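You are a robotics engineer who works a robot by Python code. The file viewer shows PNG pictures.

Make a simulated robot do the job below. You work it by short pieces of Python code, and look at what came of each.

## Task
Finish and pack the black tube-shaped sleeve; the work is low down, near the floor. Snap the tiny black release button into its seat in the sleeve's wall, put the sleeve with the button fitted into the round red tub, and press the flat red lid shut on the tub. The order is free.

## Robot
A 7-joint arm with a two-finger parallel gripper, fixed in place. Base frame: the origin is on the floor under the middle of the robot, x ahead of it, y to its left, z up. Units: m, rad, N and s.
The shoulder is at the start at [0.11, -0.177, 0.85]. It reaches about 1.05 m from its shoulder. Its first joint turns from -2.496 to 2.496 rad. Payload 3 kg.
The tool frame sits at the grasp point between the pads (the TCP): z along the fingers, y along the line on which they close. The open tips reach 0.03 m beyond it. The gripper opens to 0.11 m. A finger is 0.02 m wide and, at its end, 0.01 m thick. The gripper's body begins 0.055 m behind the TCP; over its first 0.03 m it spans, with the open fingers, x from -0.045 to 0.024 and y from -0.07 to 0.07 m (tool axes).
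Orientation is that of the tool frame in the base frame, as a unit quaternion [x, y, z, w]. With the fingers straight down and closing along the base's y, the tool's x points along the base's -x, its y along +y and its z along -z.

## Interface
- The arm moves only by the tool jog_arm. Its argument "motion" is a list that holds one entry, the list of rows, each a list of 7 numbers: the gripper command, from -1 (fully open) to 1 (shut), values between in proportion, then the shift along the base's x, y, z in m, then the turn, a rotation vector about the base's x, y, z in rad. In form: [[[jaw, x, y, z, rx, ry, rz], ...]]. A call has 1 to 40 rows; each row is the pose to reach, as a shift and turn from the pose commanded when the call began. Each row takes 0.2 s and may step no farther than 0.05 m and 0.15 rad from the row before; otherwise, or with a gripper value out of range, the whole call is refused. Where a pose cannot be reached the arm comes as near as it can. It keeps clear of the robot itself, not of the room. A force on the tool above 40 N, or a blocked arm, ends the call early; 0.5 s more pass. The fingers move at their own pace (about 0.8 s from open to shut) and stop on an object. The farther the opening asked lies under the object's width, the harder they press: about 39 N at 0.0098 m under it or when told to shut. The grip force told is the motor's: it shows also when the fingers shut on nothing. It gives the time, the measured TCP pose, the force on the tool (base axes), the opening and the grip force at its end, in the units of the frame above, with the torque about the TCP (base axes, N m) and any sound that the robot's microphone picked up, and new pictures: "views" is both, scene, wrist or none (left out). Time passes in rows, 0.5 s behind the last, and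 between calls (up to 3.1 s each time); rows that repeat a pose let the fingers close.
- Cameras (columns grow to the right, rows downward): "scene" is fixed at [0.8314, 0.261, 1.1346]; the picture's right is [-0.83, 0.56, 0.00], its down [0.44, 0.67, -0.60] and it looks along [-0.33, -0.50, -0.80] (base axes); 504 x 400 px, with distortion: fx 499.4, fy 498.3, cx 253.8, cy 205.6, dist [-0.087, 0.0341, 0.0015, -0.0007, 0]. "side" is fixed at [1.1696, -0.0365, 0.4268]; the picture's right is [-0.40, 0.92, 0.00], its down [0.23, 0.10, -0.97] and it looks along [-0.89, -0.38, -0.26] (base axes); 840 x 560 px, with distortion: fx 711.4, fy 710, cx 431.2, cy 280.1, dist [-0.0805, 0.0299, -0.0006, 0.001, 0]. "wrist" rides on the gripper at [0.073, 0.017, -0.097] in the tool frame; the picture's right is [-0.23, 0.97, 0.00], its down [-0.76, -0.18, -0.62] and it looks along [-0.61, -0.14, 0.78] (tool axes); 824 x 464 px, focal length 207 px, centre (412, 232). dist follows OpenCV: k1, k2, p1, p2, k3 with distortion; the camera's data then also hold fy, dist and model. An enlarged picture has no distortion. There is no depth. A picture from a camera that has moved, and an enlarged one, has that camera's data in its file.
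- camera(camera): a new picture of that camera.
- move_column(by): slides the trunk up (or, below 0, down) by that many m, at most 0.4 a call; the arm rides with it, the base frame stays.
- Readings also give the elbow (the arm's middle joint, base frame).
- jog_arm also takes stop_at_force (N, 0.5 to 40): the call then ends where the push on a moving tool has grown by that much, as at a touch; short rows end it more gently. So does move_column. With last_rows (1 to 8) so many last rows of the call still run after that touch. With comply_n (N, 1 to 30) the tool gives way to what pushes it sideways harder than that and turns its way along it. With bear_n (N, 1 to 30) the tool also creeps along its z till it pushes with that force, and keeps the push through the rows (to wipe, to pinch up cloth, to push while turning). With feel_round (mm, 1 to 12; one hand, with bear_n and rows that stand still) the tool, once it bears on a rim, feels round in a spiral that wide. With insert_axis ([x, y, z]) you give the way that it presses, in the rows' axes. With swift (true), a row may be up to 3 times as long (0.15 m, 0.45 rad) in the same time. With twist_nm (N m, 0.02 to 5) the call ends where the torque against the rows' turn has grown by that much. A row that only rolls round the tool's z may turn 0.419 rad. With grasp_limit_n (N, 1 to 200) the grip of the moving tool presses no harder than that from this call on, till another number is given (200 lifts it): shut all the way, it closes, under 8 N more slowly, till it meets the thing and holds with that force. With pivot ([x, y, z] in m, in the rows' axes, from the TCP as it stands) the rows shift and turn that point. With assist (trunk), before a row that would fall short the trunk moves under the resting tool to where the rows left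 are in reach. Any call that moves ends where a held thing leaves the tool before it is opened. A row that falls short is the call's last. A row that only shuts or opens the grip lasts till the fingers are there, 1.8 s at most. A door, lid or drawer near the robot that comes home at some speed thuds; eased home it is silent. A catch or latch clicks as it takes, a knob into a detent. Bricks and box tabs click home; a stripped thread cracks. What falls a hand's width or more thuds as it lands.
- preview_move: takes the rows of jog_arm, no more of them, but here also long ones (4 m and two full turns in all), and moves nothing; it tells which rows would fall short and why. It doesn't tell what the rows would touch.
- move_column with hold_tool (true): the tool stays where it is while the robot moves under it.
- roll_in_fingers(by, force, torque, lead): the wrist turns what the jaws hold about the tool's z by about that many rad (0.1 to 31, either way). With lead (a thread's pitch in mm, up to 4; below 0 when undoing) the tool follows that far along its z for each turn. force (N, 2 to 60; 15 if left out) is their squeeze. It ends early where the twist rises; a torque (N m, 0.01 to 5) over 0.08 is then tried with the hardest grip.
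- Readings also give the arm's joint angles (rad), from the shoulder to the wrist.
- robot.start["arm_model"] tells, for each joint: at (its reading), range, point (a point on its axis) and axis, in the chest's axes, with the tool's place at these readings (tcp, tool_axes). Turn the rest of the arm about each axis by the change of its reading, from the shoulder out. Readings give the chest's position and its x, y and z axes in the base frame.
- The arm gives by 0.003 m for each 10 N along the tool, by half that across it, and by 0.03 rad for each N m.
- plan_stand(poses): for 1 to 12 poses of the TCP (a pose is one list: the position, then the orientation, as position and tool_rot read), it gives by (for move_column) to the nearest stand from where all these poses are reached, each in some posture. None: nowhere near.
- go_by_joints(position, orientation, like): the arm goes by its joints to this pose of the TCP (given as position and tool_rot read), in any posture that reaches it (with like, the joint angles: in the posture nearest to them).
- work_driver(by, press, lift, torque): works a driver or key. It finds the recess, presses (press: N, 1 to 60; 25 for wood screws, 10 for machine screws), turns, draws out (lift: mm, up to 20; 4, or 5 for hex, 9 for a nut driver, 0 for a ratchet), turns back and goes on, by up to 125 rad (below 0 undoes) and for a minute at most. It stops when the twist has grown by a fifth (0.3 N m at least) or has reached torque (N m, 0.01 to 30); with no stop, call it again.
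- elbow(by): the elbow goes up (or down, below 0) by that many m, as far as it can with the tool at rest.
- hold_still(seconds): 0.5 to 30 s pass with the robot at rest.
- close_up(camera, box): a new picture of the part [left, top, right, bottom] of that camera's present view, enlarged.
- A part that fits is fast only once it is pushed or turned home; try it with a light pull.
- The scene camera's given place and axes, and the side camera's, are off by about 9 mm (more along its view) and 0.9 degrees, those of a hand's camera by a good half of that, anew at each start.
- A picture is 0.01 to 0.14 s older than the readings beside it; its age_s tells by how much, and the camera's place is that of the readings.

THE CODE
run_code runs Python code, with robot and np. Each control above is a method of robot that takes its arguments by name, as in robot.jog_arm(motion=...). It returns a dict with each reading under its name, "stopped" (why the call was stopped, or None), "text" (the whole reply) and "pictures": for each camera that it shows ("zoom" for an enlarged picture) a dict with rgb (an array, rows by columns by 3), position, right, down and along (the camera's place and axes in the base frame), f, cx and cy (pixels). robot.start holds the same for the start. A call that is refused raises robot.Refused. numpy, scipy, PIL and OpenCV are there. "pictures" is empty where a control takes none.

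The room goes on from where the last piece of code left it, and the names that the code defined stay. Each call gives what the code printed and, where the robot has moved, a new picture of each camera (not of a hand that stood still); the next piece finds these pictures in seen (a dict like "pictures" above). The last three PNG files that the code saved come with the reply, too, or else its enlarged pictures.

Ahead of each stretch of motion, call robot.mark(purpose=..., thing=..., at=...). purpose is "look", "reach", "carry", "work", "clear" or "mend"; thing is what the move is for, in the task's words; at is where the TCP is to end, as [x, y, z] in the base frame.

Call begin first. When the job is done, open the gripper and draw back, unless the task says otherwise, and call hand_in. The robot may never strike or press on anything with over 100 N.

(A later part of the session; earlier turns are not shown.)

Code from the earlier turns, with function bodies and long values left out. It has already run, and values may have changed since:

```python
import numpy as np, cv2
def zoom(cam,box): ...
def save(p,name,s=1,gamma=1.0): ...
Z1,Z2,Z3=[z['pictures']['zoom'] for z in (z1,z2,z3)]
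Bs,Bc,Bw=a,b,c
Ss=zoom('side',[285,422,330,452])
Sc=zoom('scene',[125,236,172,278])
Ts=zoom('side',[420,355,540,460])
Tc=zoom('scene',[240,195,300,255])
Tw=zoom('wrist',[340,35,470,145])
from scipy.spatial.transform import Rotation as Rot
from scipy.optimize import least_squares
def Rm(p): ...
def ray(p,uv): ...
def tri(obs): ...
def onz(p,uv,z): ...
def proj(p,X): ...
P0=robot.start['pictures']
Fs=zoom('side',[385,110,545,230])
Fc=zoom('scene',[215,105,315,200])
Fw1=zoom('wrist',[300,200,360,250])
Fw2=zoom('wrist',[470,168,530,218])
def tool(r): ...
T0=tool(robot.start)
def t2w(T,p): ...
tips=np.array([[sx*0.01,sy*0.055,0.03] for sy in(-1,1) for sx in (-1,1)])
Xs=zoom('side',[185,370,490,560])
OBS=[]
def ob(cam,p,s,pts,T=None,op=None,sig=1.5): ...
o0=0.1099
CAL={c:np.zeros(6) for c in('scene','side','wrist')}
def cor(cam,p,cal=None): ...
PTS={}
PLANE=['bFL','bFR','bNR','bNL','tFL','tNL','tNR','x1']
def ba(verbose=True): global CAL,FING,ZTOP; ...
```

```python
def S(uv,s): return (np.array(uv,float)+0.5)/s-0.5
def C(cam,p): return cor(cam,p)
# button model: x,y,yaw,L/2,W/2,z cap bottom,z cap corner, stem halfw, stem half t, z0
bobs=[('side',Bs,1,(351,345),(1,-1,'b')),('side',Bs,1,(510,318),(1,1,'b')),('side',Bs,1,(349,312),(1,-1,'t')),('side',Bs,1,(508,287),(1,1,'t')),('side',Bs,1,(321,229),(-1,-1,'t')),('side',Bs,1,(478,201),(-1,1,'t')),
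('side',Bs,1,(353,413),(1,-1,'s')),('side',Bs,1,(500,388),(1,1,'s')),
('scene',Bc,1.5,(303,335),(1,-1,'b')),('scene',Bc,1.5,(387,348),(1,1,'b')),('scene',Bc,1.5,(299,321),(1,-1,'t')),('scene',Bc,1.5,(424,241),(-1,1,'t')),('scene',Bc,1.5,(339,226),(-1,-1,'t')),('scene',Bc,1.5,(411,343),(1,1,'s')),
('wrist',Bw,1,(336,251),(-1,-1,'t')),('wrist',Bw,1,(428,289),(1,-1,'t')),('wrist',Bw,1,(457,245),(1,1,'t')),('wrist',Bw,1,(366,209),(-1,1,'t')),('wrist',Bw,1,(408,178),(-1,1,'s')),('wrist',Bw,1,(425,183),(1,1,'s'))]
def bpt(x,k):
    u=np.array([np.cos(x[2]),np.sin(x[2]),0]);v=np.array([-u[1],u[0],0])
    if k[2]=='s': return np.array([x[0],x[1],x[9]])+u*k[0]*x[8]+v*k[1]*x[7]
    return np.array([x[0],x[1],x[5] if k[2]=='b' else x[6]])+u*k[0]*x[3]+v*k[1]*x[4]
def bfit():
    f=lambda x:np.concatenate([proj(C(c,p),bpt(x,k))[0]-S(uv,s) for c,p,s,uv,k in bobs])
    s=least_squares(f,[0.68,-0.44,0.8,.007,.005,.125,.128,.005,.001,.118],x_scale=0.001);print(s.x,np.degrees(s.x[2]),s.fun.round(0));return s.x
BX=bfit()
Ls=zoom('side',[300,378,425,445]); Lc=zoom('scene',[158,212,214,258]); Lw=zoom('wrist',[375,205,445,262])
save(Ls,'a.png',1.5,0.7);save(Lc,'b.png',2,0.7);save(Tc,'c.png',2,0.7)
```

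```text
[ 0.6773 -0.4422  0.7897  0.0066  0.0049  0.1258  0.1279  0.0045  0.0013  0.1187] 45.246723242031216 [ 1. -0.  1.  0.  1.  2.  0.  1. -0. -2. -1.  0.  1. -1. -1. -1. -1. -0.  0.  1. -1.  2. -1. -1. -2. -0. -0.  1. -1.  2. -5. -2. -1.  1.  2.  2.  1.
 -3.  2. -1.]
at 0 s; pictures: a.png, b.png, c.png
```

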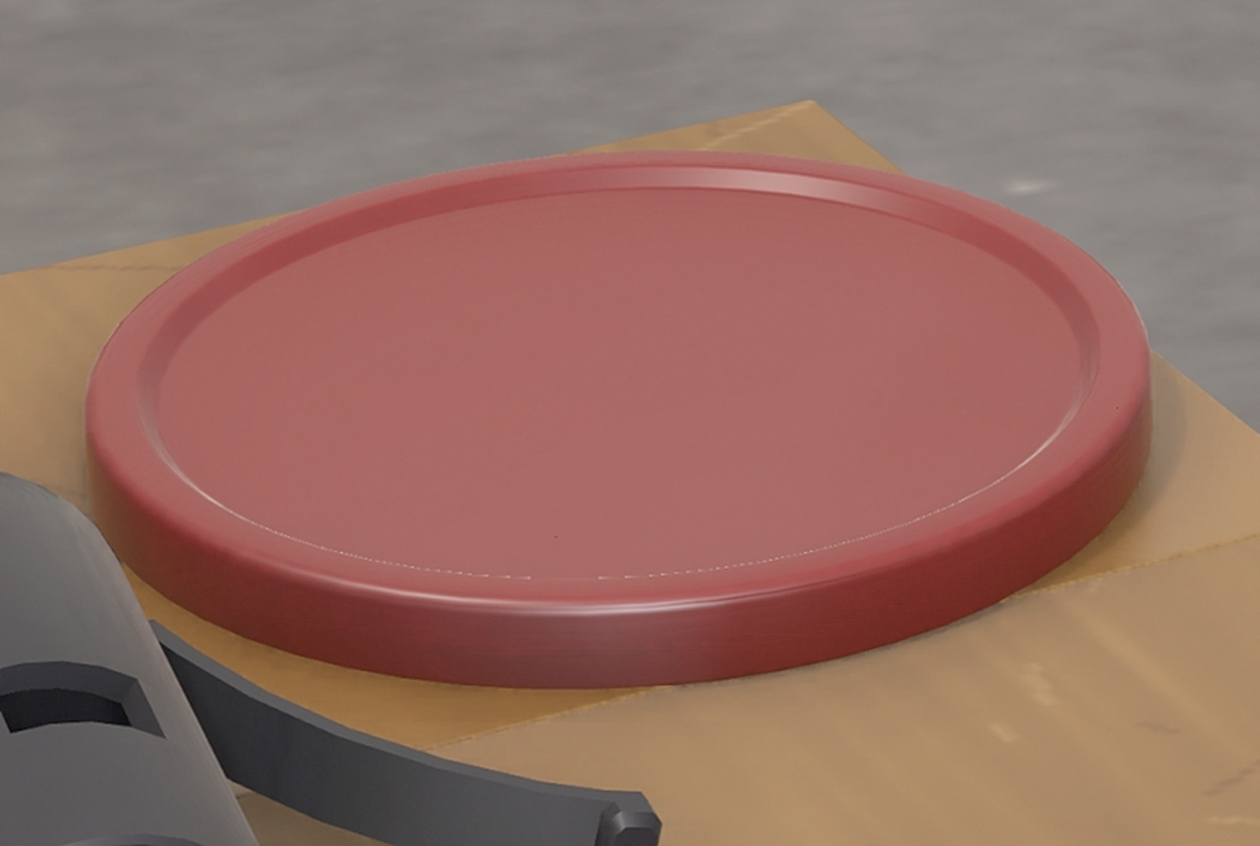

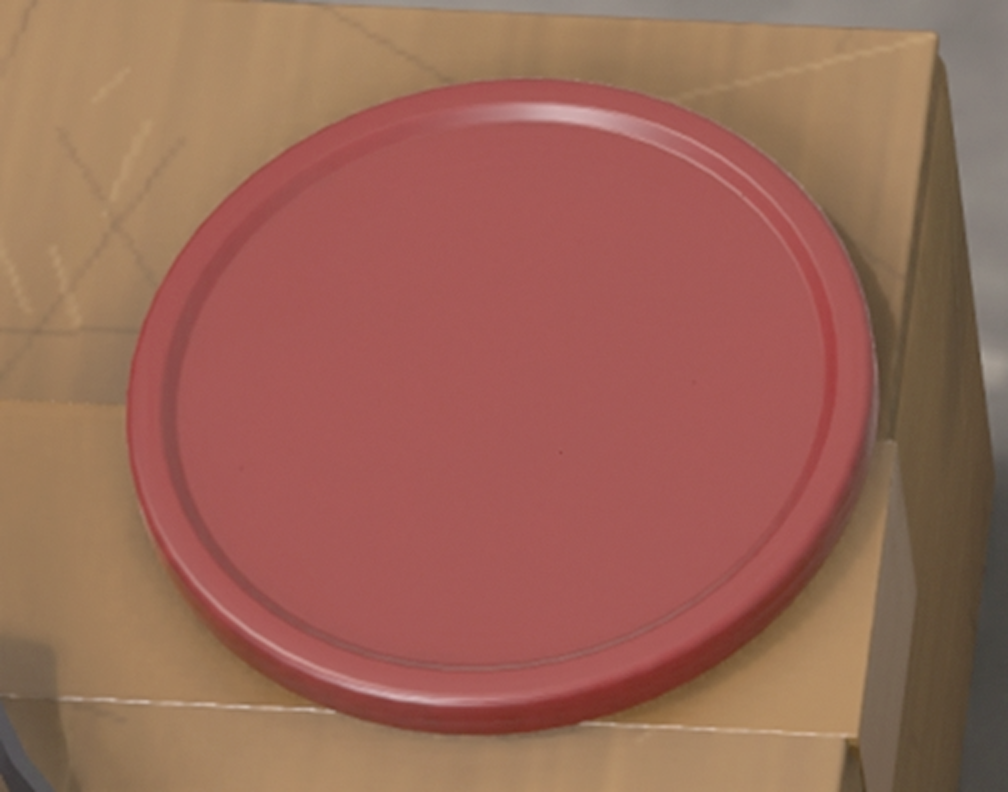

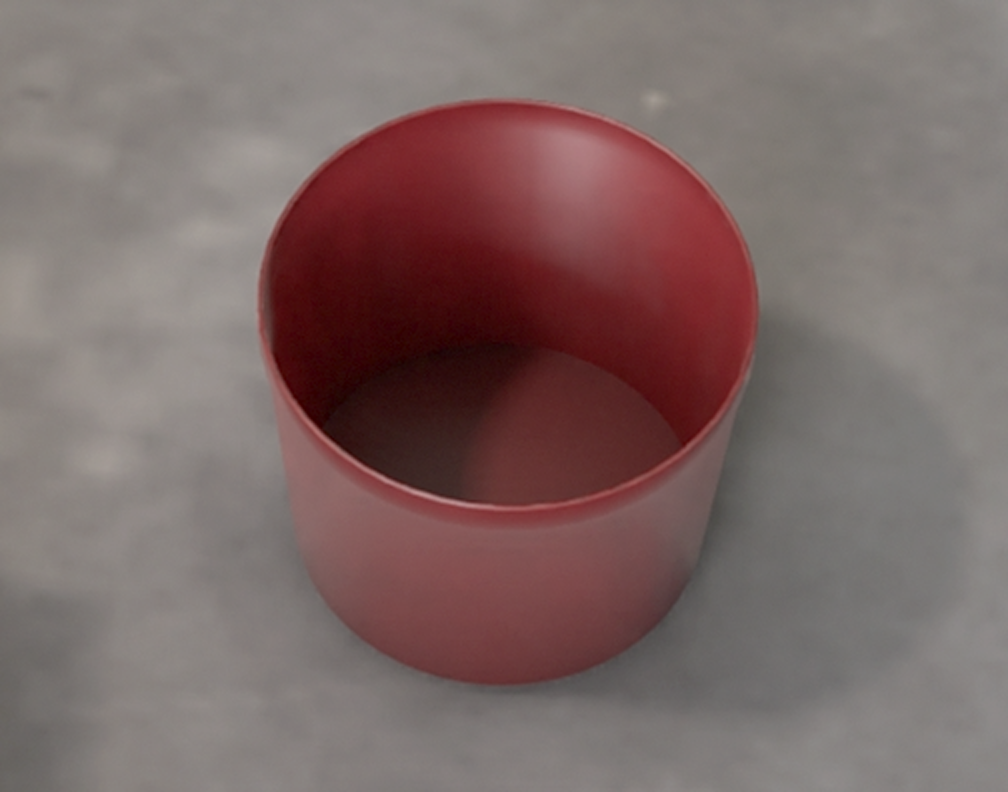

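```python
def redmask(p,seed):
    im=cv2.GaussianBlur(p['rgb'].astype(np.float32),(0,0),0.8)
    r,g,b=im[...,0],im[...,1],im[...,2]
    m=((r-2*g+b)/(r+g+b+10)>0.10).astype(np.uint8)
    m=cv2.morphologyEx(m,cv2.MORPH_OPEN,np.ones((3,3)))
    n,l=cv2.connectedComponents(m);k=l[seed[1],seed[0]]
    ys,xs=np.nonzero(l==k);return cv2.convexHull(np.c_[xs,ys].astype(np.int32))[:,0].astype(float)
ang=np.linspace(0,2*np.pi,72,endpoint=False);D=np.c_[np.cos(ang),np.sin(ang)]
th=np.linspace(0,2*np.pi,240)
def circ(x,y,z,r): return np.c_[x+r*np.cos(th),y+r*np.sin(th),z+0*th]
def silfit(model,x0,views):
    H=[(redmask(p,seed)@D.T).max(0)+0.3 for c,p,seed,m in views]
    def f(x): return np.concatenate([((proj(C(c,p),model(x))@D.T).max(0)-h)[m] for (c,p,seed,m),h in zip(views,H)])
    s=least_squares(f,x0,x_scale=0.001,loss='soft_l1');print(s.x,'rms',s.fun.std(),np.abs(s.fun).max());return s.x
al=np.ones(72,bool)
lidm=lambda x:np.r_[circ(x[0],x[1],x[2],x[4]),circ(x[0],x[1],x[3]-0.001,x[4]),circ(x[0],x[1],x[3],x[4]-0.001)]
LV=[('side',Ls,(400,250),al),('scene',Lc,(250,200),al),('wrist',Lw,(412,232),al)]
LID=silfit(lidm,[0.6,-0.368,0.118,0.128,0.052],LV)
tubm=lambda x:np.r_[circ(x[0],x[1],x[2],x[4]),circ(x[0],x[1],x[3]-0.007,x[5]),circ(x[0],x[1],x[3],x[5])]
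TV=[('side',Ts,(400,350),~((ang>1.55)&(ang<3.1))),('scene',Tc,(250,290),al),('wrist',Tw,(412,380),al)]
TUB=silfit(tubm,[0.385,-0.32,0,0.08,0.043,0.05],TV)
# sleeve
s=[PTS['s%d'%i] for i in(1,2,3,4)]
u=(s[3]+s[2]-s[0]-s[1])/2;v=(s[1]+s[2]-s[0]-s[3])/2
print(np.mean(s,0),np.linalg.norm(u),np.linalg.norm(v),np.degrees(np.arctan2(u[1],u[0])),np.degrees(np.arctan2(v[1],v[0])),np.degrees(np.arcsin(v[2]/np.linalg.norm(v))))
def slm(x):
    u=np.array([np.cos(x[3]),np.sin(x[3]),0]);v=np.array([-u[1],u[0],0]);w=np.array([0,0,1.])
    return np.concatenate([x[:3]+u*k*x[4]+r*(np.outer(np.cos(th),v)+np.outer(np.sin(th),w)) for k,r in((-1,x[5]),(1,x[6]))])
sil=[('side',Z1,1,[(260,255),(275,207),(310,177),(358,167),(400,178),(430,212),(480,310),(512,372),(521,410),(505,465),(465,502),(415,513),(365,503),(335,470),(295,365),(268,292)]),
('scene',Sc,2,[(440,91),(500,100),(570,130),(615,168),(590,318),(520,510),(460,675),(430,716),(370,726),(290,710),(220,673),(180,620),(190,580),(260,385),(330,212),(375,118),(400,97)]),
('wrist',Z3,1,[(402,357),(410,328),(432,305),(412,376),(440,386),(500,333),(555,357)])]
def slfit():
    def f(x):
        r=[]
        for c,p,sc,pts in sil:
            h=cv2.convexHull(proj(C(c,p),slm(x)).astype(np.float32),returnPoints=False)[:,0];q=proj(C(c,p),slm(x))[h]
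            e=np.roll(q,-1,0)-q;k=np.linalg.norm(e,axis=1)>1e-6;q=q[k];e=e[k];n=np.c_[e[:,1],-e[:,0]];n/=np.linalg.norm(n,axis=1)[:,None]
            r+=[((S(uv,sc)-q)*n).sum(1).max() for uv in pts]
        return np.array(r)
    o=least_squares(f,[0.722,-0.36,0.135,0.785,0.035,0.017,0.017],x_scale=0.001);print(o.x,np.degrees(o.x[3]),o.fun.round(0));return o.x
SL=slfit()
print('clip tip',tri([(C('side',Z1),(668,317)),(C('scene',Sc),S((840,497),2)),(C('wrist',Z3),(548,281))]))
print('clip root',tri([(C('side',Ss),(533,188)),(C('scene',Sc),S((633,205),2))]))
```

```text
[ 0.6086 -0.3683  0.1187  0.1278  0.0521] rms 1.0983095503887772 4.096468630258137
[ 0.3909 -0.3244 -0.0004  0.0762  0.0421  0.0491] rms 1.659987747213039 4.989648803045952
[ 0.7277 -0.3518  0.1505] 0.011146946832197102 0.012817431622135994 44.76060089699077 135.46107986587634 -13.331137915655603
[ 0.7235 -0.3611  0.1353  0.7919  0.0353  0.0168  0.0169] 45.37460785340078 [-1.  2.  2. -1. -1.  0. -0. -0. -1.  2.  3. -1. -0. -1. -1. -1.  0. -0. -1. -1.  1.  1.  0. -1. -0.  0. -1. -1.  1.  3.  2. -2. -0. -0.  0.  0. -1.
 -2.  0. -1.]
clip tip (array([ 0.6837, -0.3246,  0.1265]), array([0.0001, 0.001 , 0.0009]))
clip root (array([ 0.6874, -0.3714,  0.1355]), array([0.0002, 0.0002]))
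at 0 s; pictures: none, as the robot has not moved
```

```python
R0=np.diag([-1.,1,-1])
def rv(a): return Rot.from_rotvec(a).as_matrix()
def Ryaw(deg): return rv([0,0,np.radians(deg)])@R0
def uv_(deg): a=np.radians(deg);return np.array([np.cos(a),np.sin(a),0]),np.array([-np.sin(a),np.cos(a),0])
ez=np.array([0,0,1.])
def pose(p,R): return list(map(float,p))+list(map(float,Rot.from_matrix(R).as_quat()))
U,V=uv_(45.3)
Rg=Ryaw(45.2); Ri=rv(-np.radians(13.3)*U)@Ryaw(45.3)
pb=np.array([BX[0],BX[1],0.1252+0.03]); seat=np.mean(s,0); pi_=seat-Ri[:,2]*0.03
Rc=rv(-np.radians(35)*U)@Ryaw(-60); pc=np.array([0.688,-0.333,0.124])-Rc[:,2]*0.03
Rt=rv(np.radians(20)*U)@Ryaw(-60); pt=np.array([0.375,-0.31,0.05])-Rt[:,2]*0.03
PP=[pose(pb,Rg),pose(pi_,Ri),pose(pc,Rc),pose(pt,Rt),pose([0.6086,-0.3683,0.15],Ryaw(0)),pose([0.391,-0.324,0.10],Ryaw(0))]
for p in PP: print(robot.plan_stand(poses=[p])['text'])
print(robot.plan_stand(poses=PP)['text'])
CMD=[T0[0].copy(),T0[1].copy()]
def row(j,p,R): return [float(j)]+list(map(float,p-CMD[0]))+list(map(float,Rot.from_matrix(R@CMD[1].T).as_rotvec()))
print(robot.preview_move(motion=[[row(0,pb+0.04*ez,Rg),row(0,pb,Rg),row(0,pb+0.06*ez,Rg),row(0,pi_,Ri),row(0,pc+0.05*ez,Rc),row(0,pc,Rc),row(0,pt+0.15*ez,Rt),row(0,pt,Rt)]])['text'])
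```

```text
by: -0.1
by: -0.1
by: -0.1
by: -0.1
by: -0.1
by: 0.0
by: -0.1
would fall short: row 2, 7, 8 (row 2: the arm can't take that pose from this posture; short by 0.017 m and 0.0 rad; another posture of the arm reaches the last pose; with assist the robot looks for a place from which the rows are in reach)
at 0 s; pictures: scene, wrist, side
```

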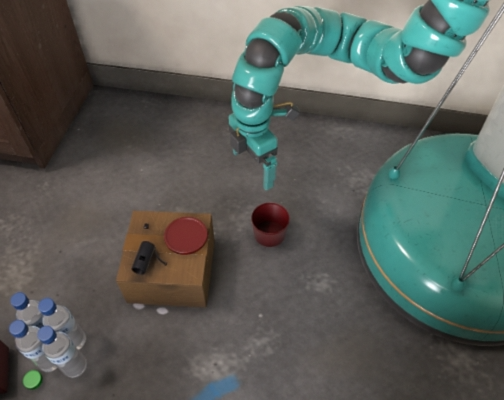

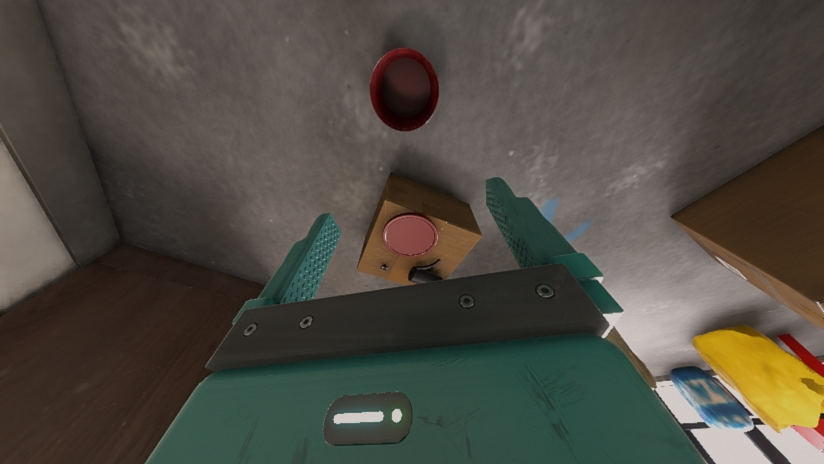

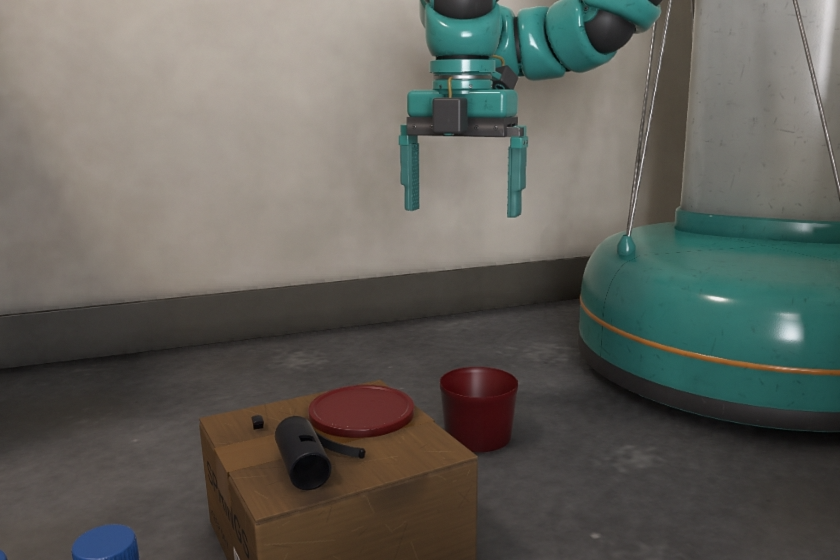

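```python
from scipy.spatial.transform import Slerp
JAW=[-1.0]
def jw(op): return 1-2*op/0.11
def brief(r):
    print('t',r['t'],'pos',np.array(r['position']),'err',(np.array(r['position'])-CMD[0])*1000,'roterr',Rot.from_matrix(tool(r)[1]@CMD[1].T).as_rotvec(),'\nF',r['wrist_force'],'Tq',r['wrist_torque'],'op',r['opening'],'gf',r['gripper_force'],'stopped',r['stopped'],'q',r['joint angles'])
    known=('t:','position','tool_rot','wrist_force:','wrist_torque:','opening','gripper_force','joint angles','elbow','chest axes')
    print(' | '.join(l for l in r['text'].split('\n') if not l.startswith(known)))
def path(wps,step=0.035,rstep=0.11,nmin=2):
    # wps: (pos,R,jaw); smooth, eased path through the way points
    P=[CMD[0]]+[np.array(w[0],float) for w in wps];Rs=[CMD[1]]+[w[1] for w in wps];J=[JAW[0]]+[w[2] for w in wps]
    L=np.r_[0,np.cumsum([max(np.linalg.norm(P[i+1]-P[i])/step,Rot.from_matrix(Rs[i+1]@Rs[i].T).magnitude()/rstep,1e-3) for i in range(len(wps))])]
    n=max(nmin,int(np.ceil(L[-1]))+2)
    w=np.ones(n);w[0]=.35;w[-1]=.3
    if n>3:w[1]=.75;w[-2]=.65
    t=np.minimum(np.cumsum(w)/w.sum()*L[-1],L[-1]);sl=Slerp(L,Rot.from_matrix(Rs));P=np.array(P)
    return [row(np.interp(a,L,J),np.array([np.interp(a,L,P[:,k]) for k in range(3)]),sl(a).as_matrix()) for a in t]
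def run(rows,**kw):
    global LAST
    r=robot.jog_arm(motion=[rows],**kw);LAST=r
    JAW[0]=rows[-1][0]
    if r['stopped'] or 'bear_n' in kw or 'comply_n' in kw: CMD[0],CMD[1]=tool(r)
    else: CMD[0]=CMD[0]+rows[-1][1:4];CMD[1]=rv(rows[-1][4:])@CMD[1]
    brief(r);return r
goal=pb+0.03*ez
robot.mark(purpose='reach',thing='tiny black release button',at=list(map(float,goal)))
r=robot.move_column(by=-0.1);CMD[0]=CMD[0]-0.1*ez;brief(r)
rows=path([(goal*[1,1,0]+[-0.03,0.015,0.205],Ryaw(42),jw(0.03)),(goal,Rg,jw(0.026))])
print(robot.preview_move(motion=[rows])['text'])
r1=r;T1=tool(r1)
W1=robot.camera(camera='wrist')['pictures']['wrist'];Tw1=zoom('wrist',[310,20,500,175]);Fs1=zoom('side',[385,200,545,320])
save(Tw1,'a.png',1.5,0.7);save(Fs1,'b.png',1.5);save(W1,'c.png')
```

```text
t 1.8 pos [ 0.4413 -0.3281  0.2273] err [-0.1  1.   0.4] roterr [ 0.002  0.002 -0.002] 
F [1.0, 0.0, -0.3] Tq [0.04, -0.03, 0.0] op 0.1099 gf 0.1 stopped None q [0.45, 0.106, 0.595, 0.597, 1.555, -0.688, 0.426]
trunk travel left (down, up): [-0.057, 0.833] | chest position: [0.0001, -0.0025, 0.6651]
every row is in reach
at 2 s; pictures: scene, wrist, side, a.png, b.png, c.png
```

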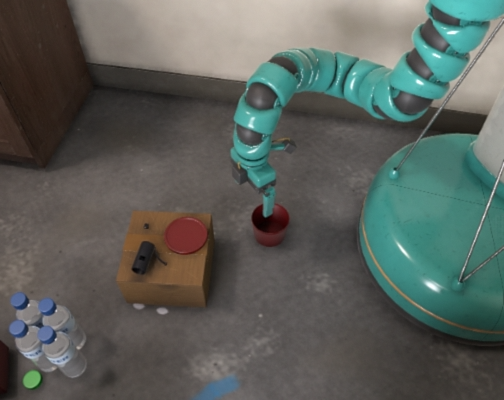

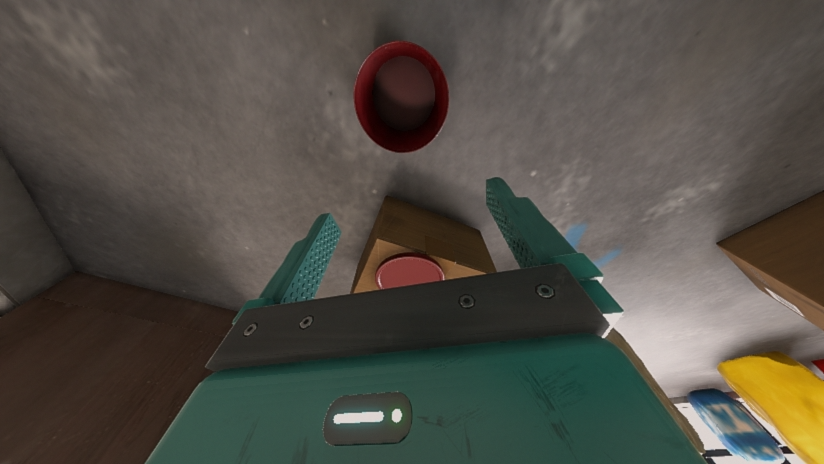

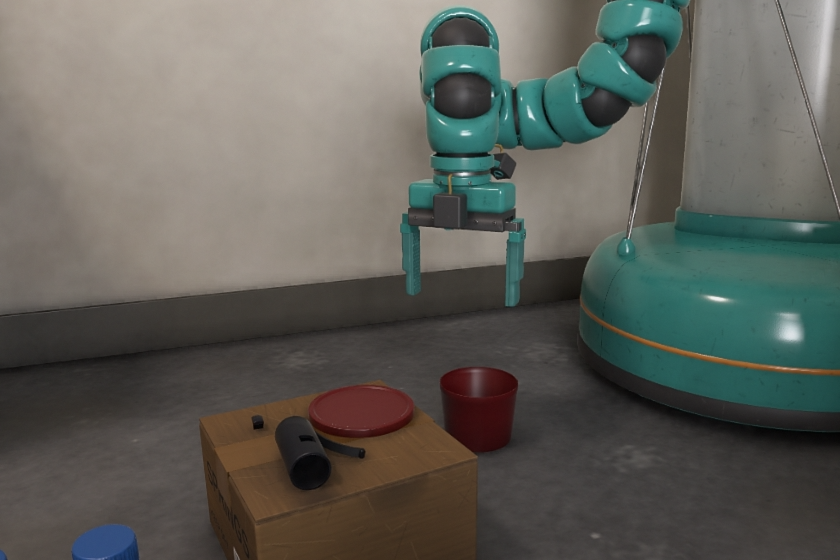

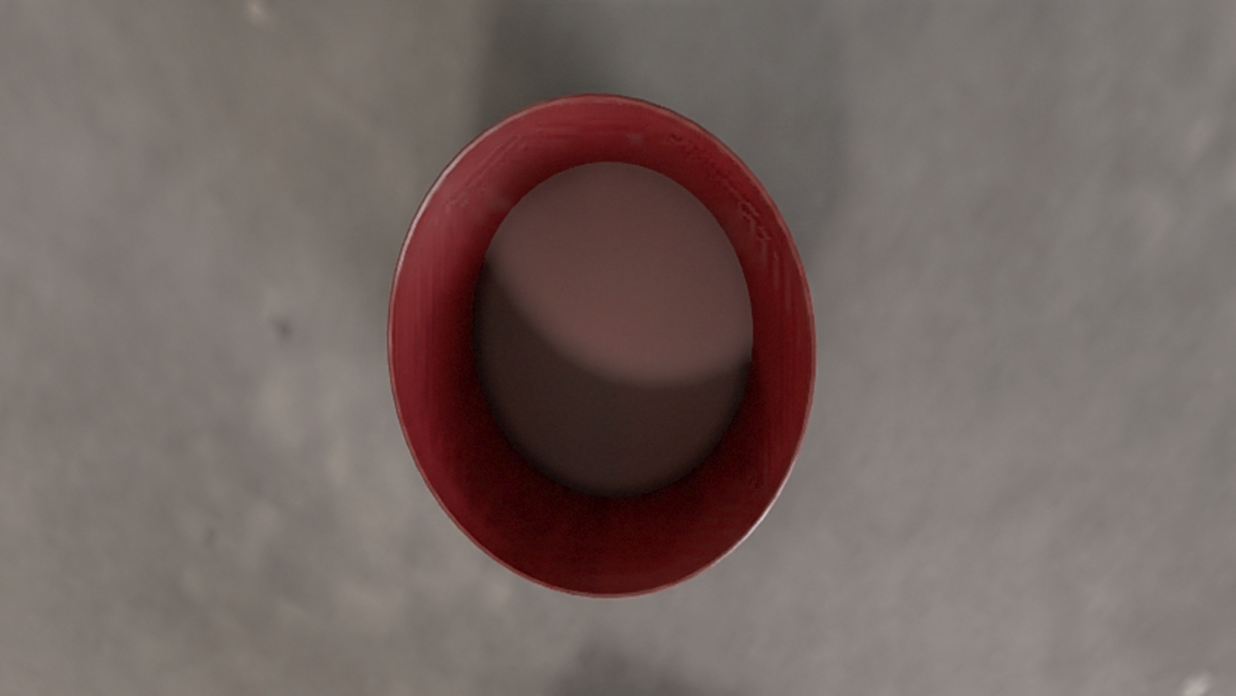

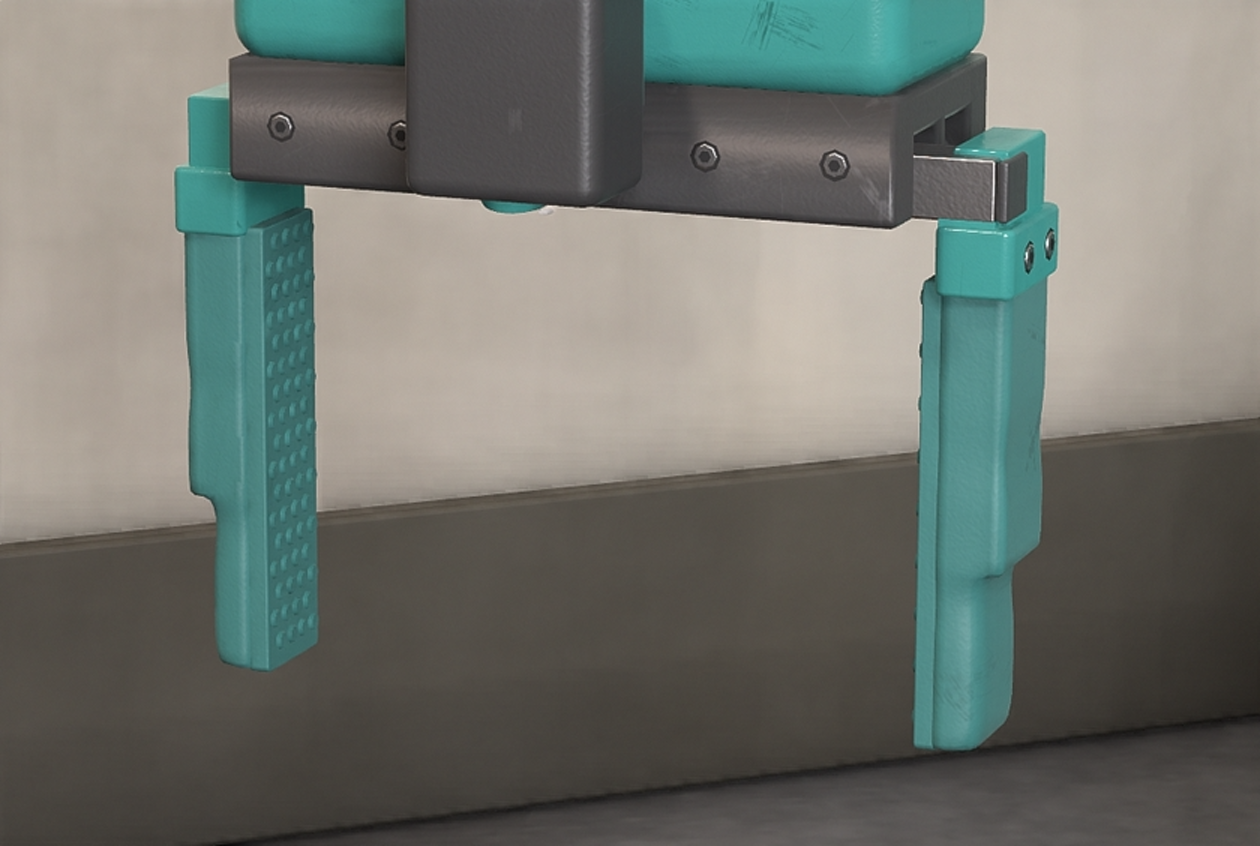

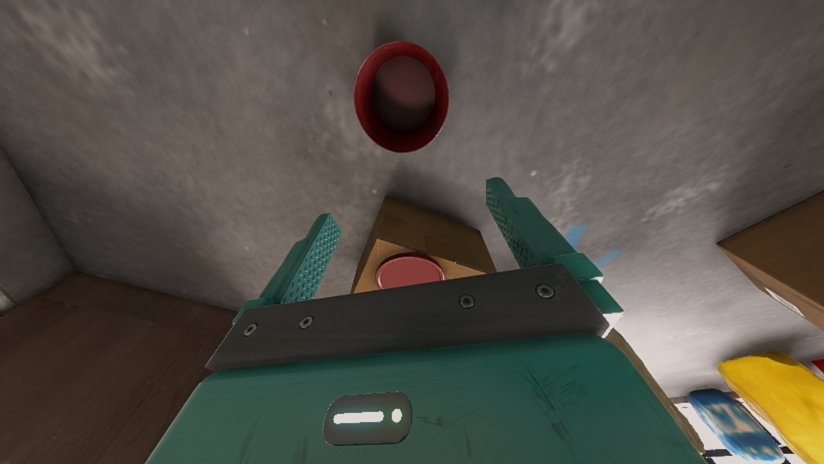

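```python
ob('side',Fs1,1.5,{'tip--':(271,671),'tip+-':(319,642),'tip-+':(914,747),'Tb1':(281,126),'Tb3':(705,155),'Tb4':(834,164),'Fb1':(1029,256),'Fb2':(1050,244)},T1,o0,2)
r2=run(rows);T2=tool(r2)
Fs2=zoom('side',[170,240,340,440]);Fs2b=zoom('side',[205,365,305,435]);Fw3=zoom('wrist',[365,160,450,220]);Fc2=zoom('scene',[90,135,190,235])
save(Fs2b,'a.png',1.5,0.7);save(Fw3,'b.png',1.5,0.7);save(Fs2,'c.png',1.5)
```

```text
t 4.8 pos [ 0.678  -0.4409  0.1874] err [0.7097 1.3277 2.2   ] roterr [ 0.     -0.     -0.0012] 
F [-0.4, 0.4, -0.5] Tq [0.02, 0.01, 0.0] op 0.026 gf 0.1 stopped None q [-0.113, 0.349, 0.38, 0.141, 0.358, -0.574, -1.302]
joints allow a turn about the tool's z of: [4.363, -1.745] | trunk travel left (down, up): [-0.057, 0.833] | chest position: [0.0008, -0.0013, 0.6649]
at 5 s; pictures: scene, wrist, side, a.png, b.png, c.png
```

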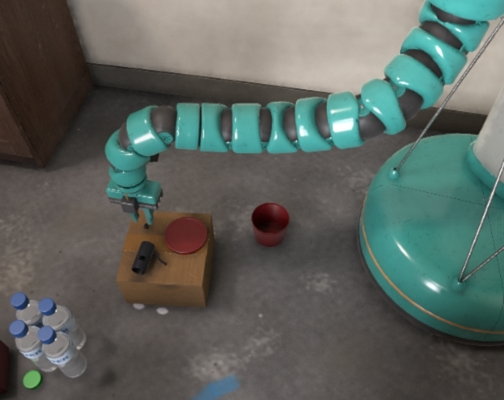

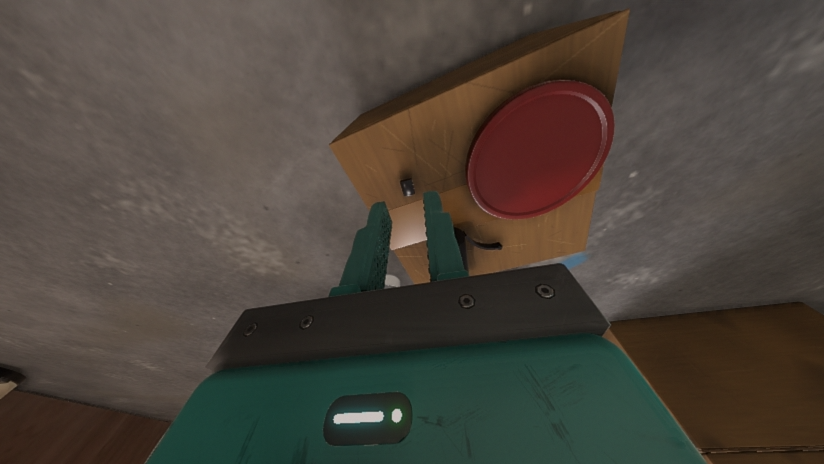

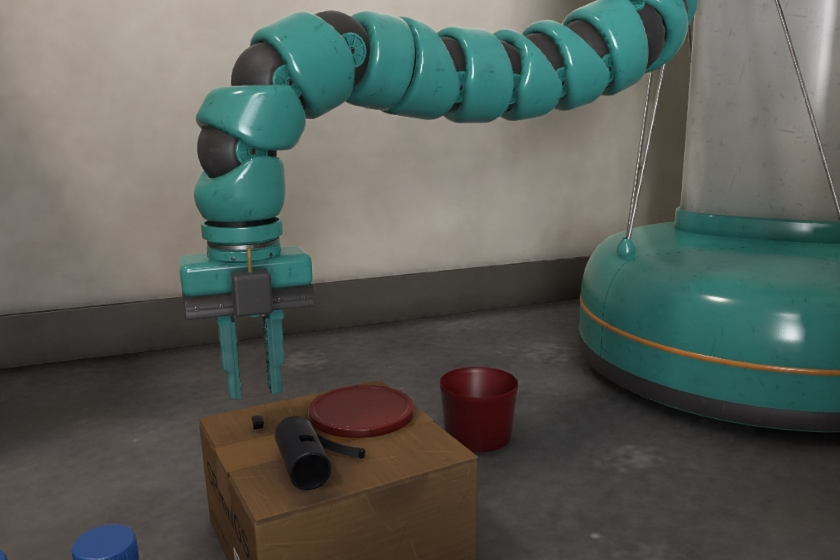

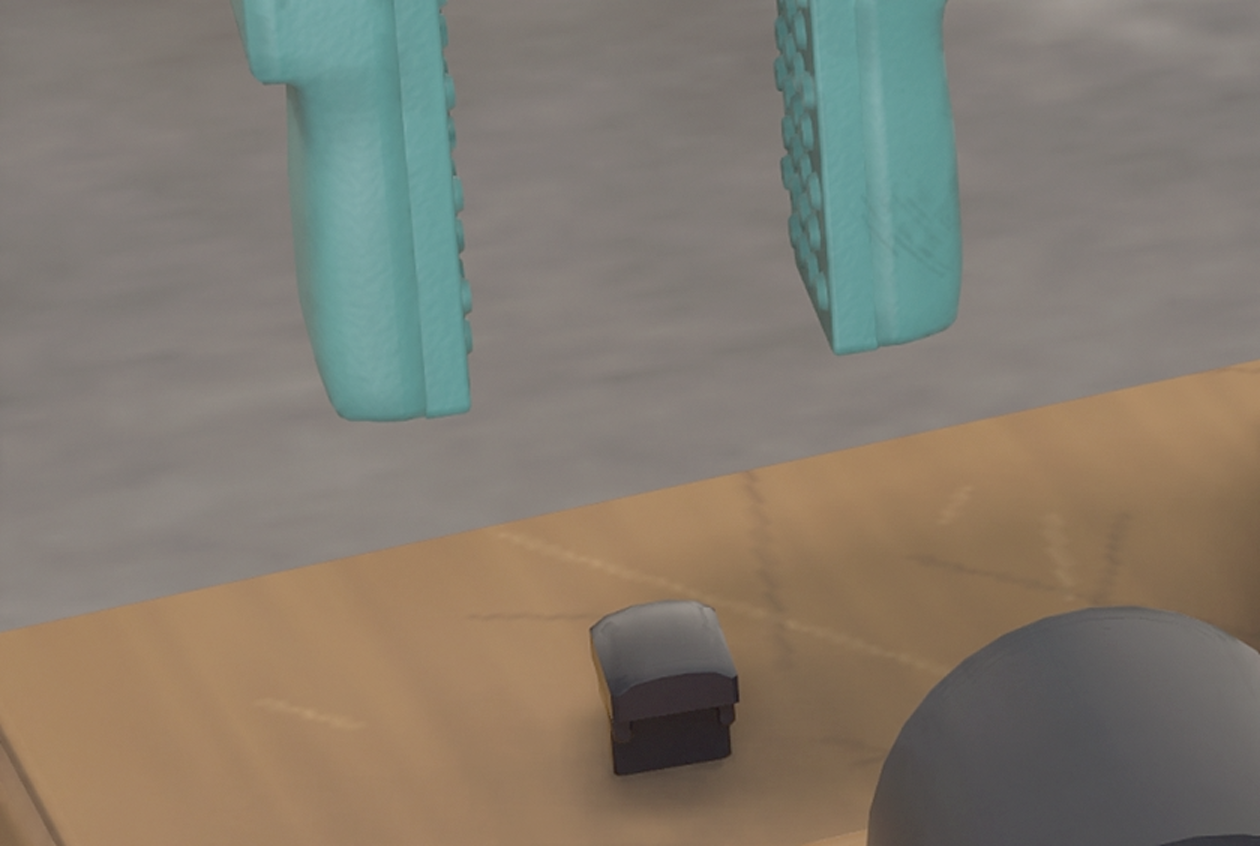

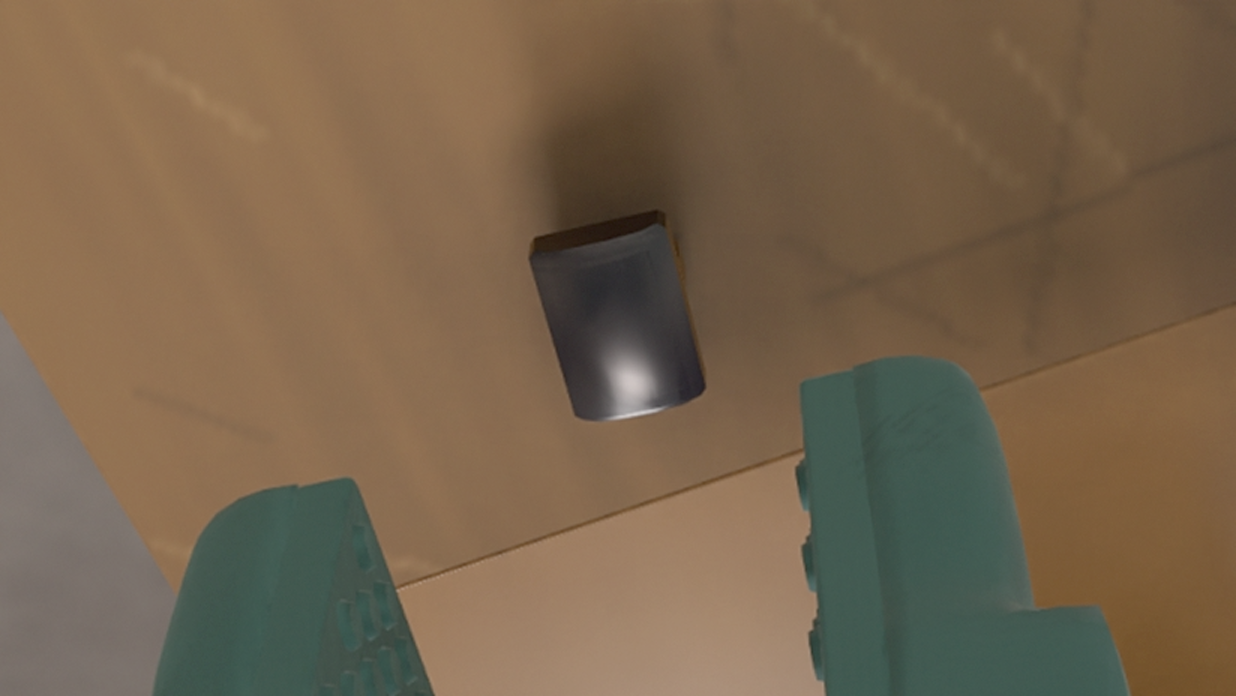

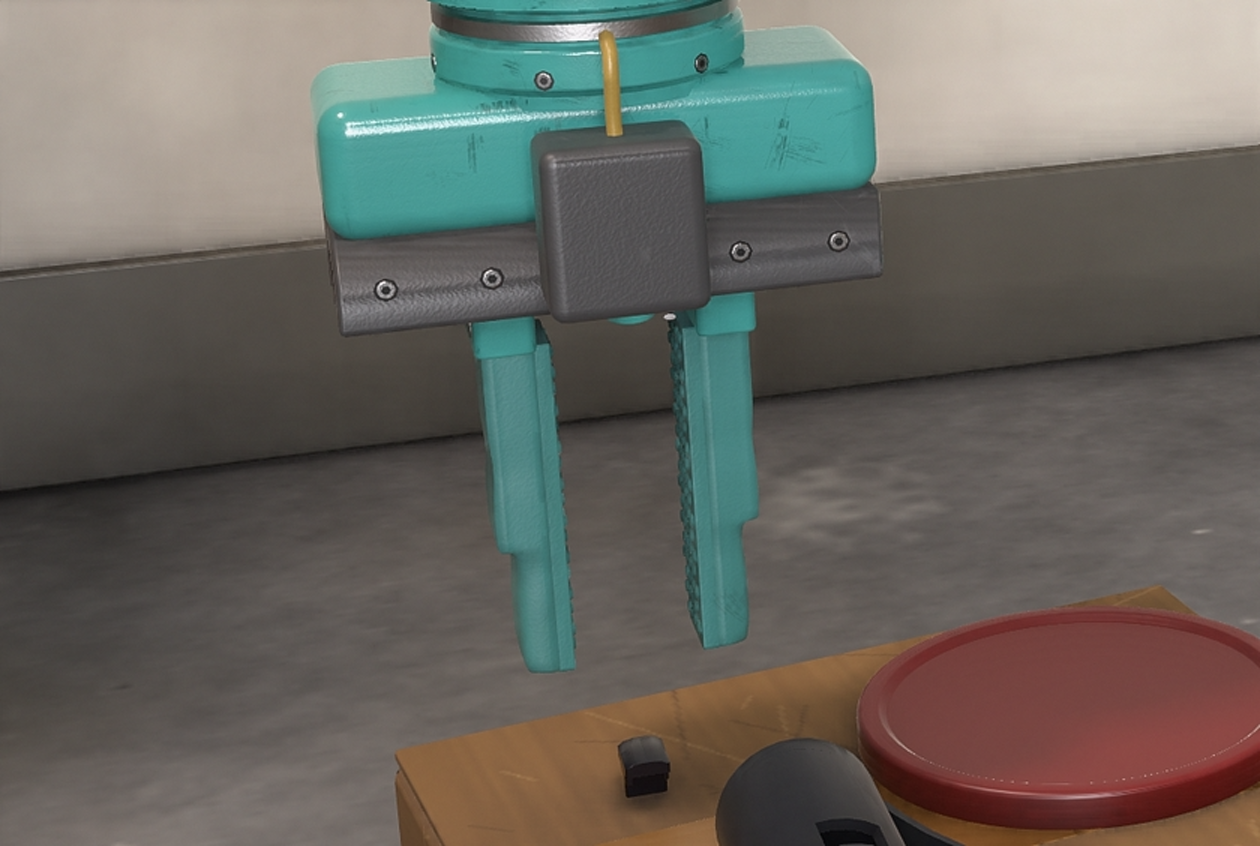

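```python
Wa=zoom('wrist',[320,120,460,215]);Wb=zoom('wrist',[440,0,700,270])
save(Wa,'a.png',1.5,0.7);save(Wb,'b.png',2,0.7);save(Fc2,'c.png',2)
rr=robot.camera(camera='wrist');print(rr['text']);print(rr['pictures']['wrist']['position'],Fw3['position'],t2w(T2,[0.073,0.017,-0.097]))
print(T2[1].T@(Fw3['position']-T2[0]),T0[1].T@(Fw1['position']-T0[0]),T1[1].T@(Tw1['position']-T1[0]))
print(T2[1].T@Rm(Fw3),T0[1].T@Rm(Fw1),T1[1].T@Rm(Tw1),sep='\n')
```

```text
taken
[ 0.6144 -0.4806  0.2835] [ 0.6144 -0.4806  0.2835] [ 0.6145 -0.4806  0.2844]
[ 0.073   0.0171 -0.0961] [ 0.0723  0.0182 -0.0975] [ 0.0721  0.0172 -0.0991]
[[-0.229  -0.7613 -0.6066]
 [ 0.9734 -0.1798 -0.1419]
 [-0.0011 -0.623   0.7823]]
[[-0.2301 -0.7614 -0.6061]
 [ 0.9732 -0.182  -0.1409]
 [-0.0029 -0.6222  0.7828]]
[[-0.2271 -0.763  -0.6052]
 [ 0.9738 -0.1777 -0.1415]
 [ 0.0004 -0.6216  0.7834]]
at 5 s; pictures: a.png, b.png, c.png
```

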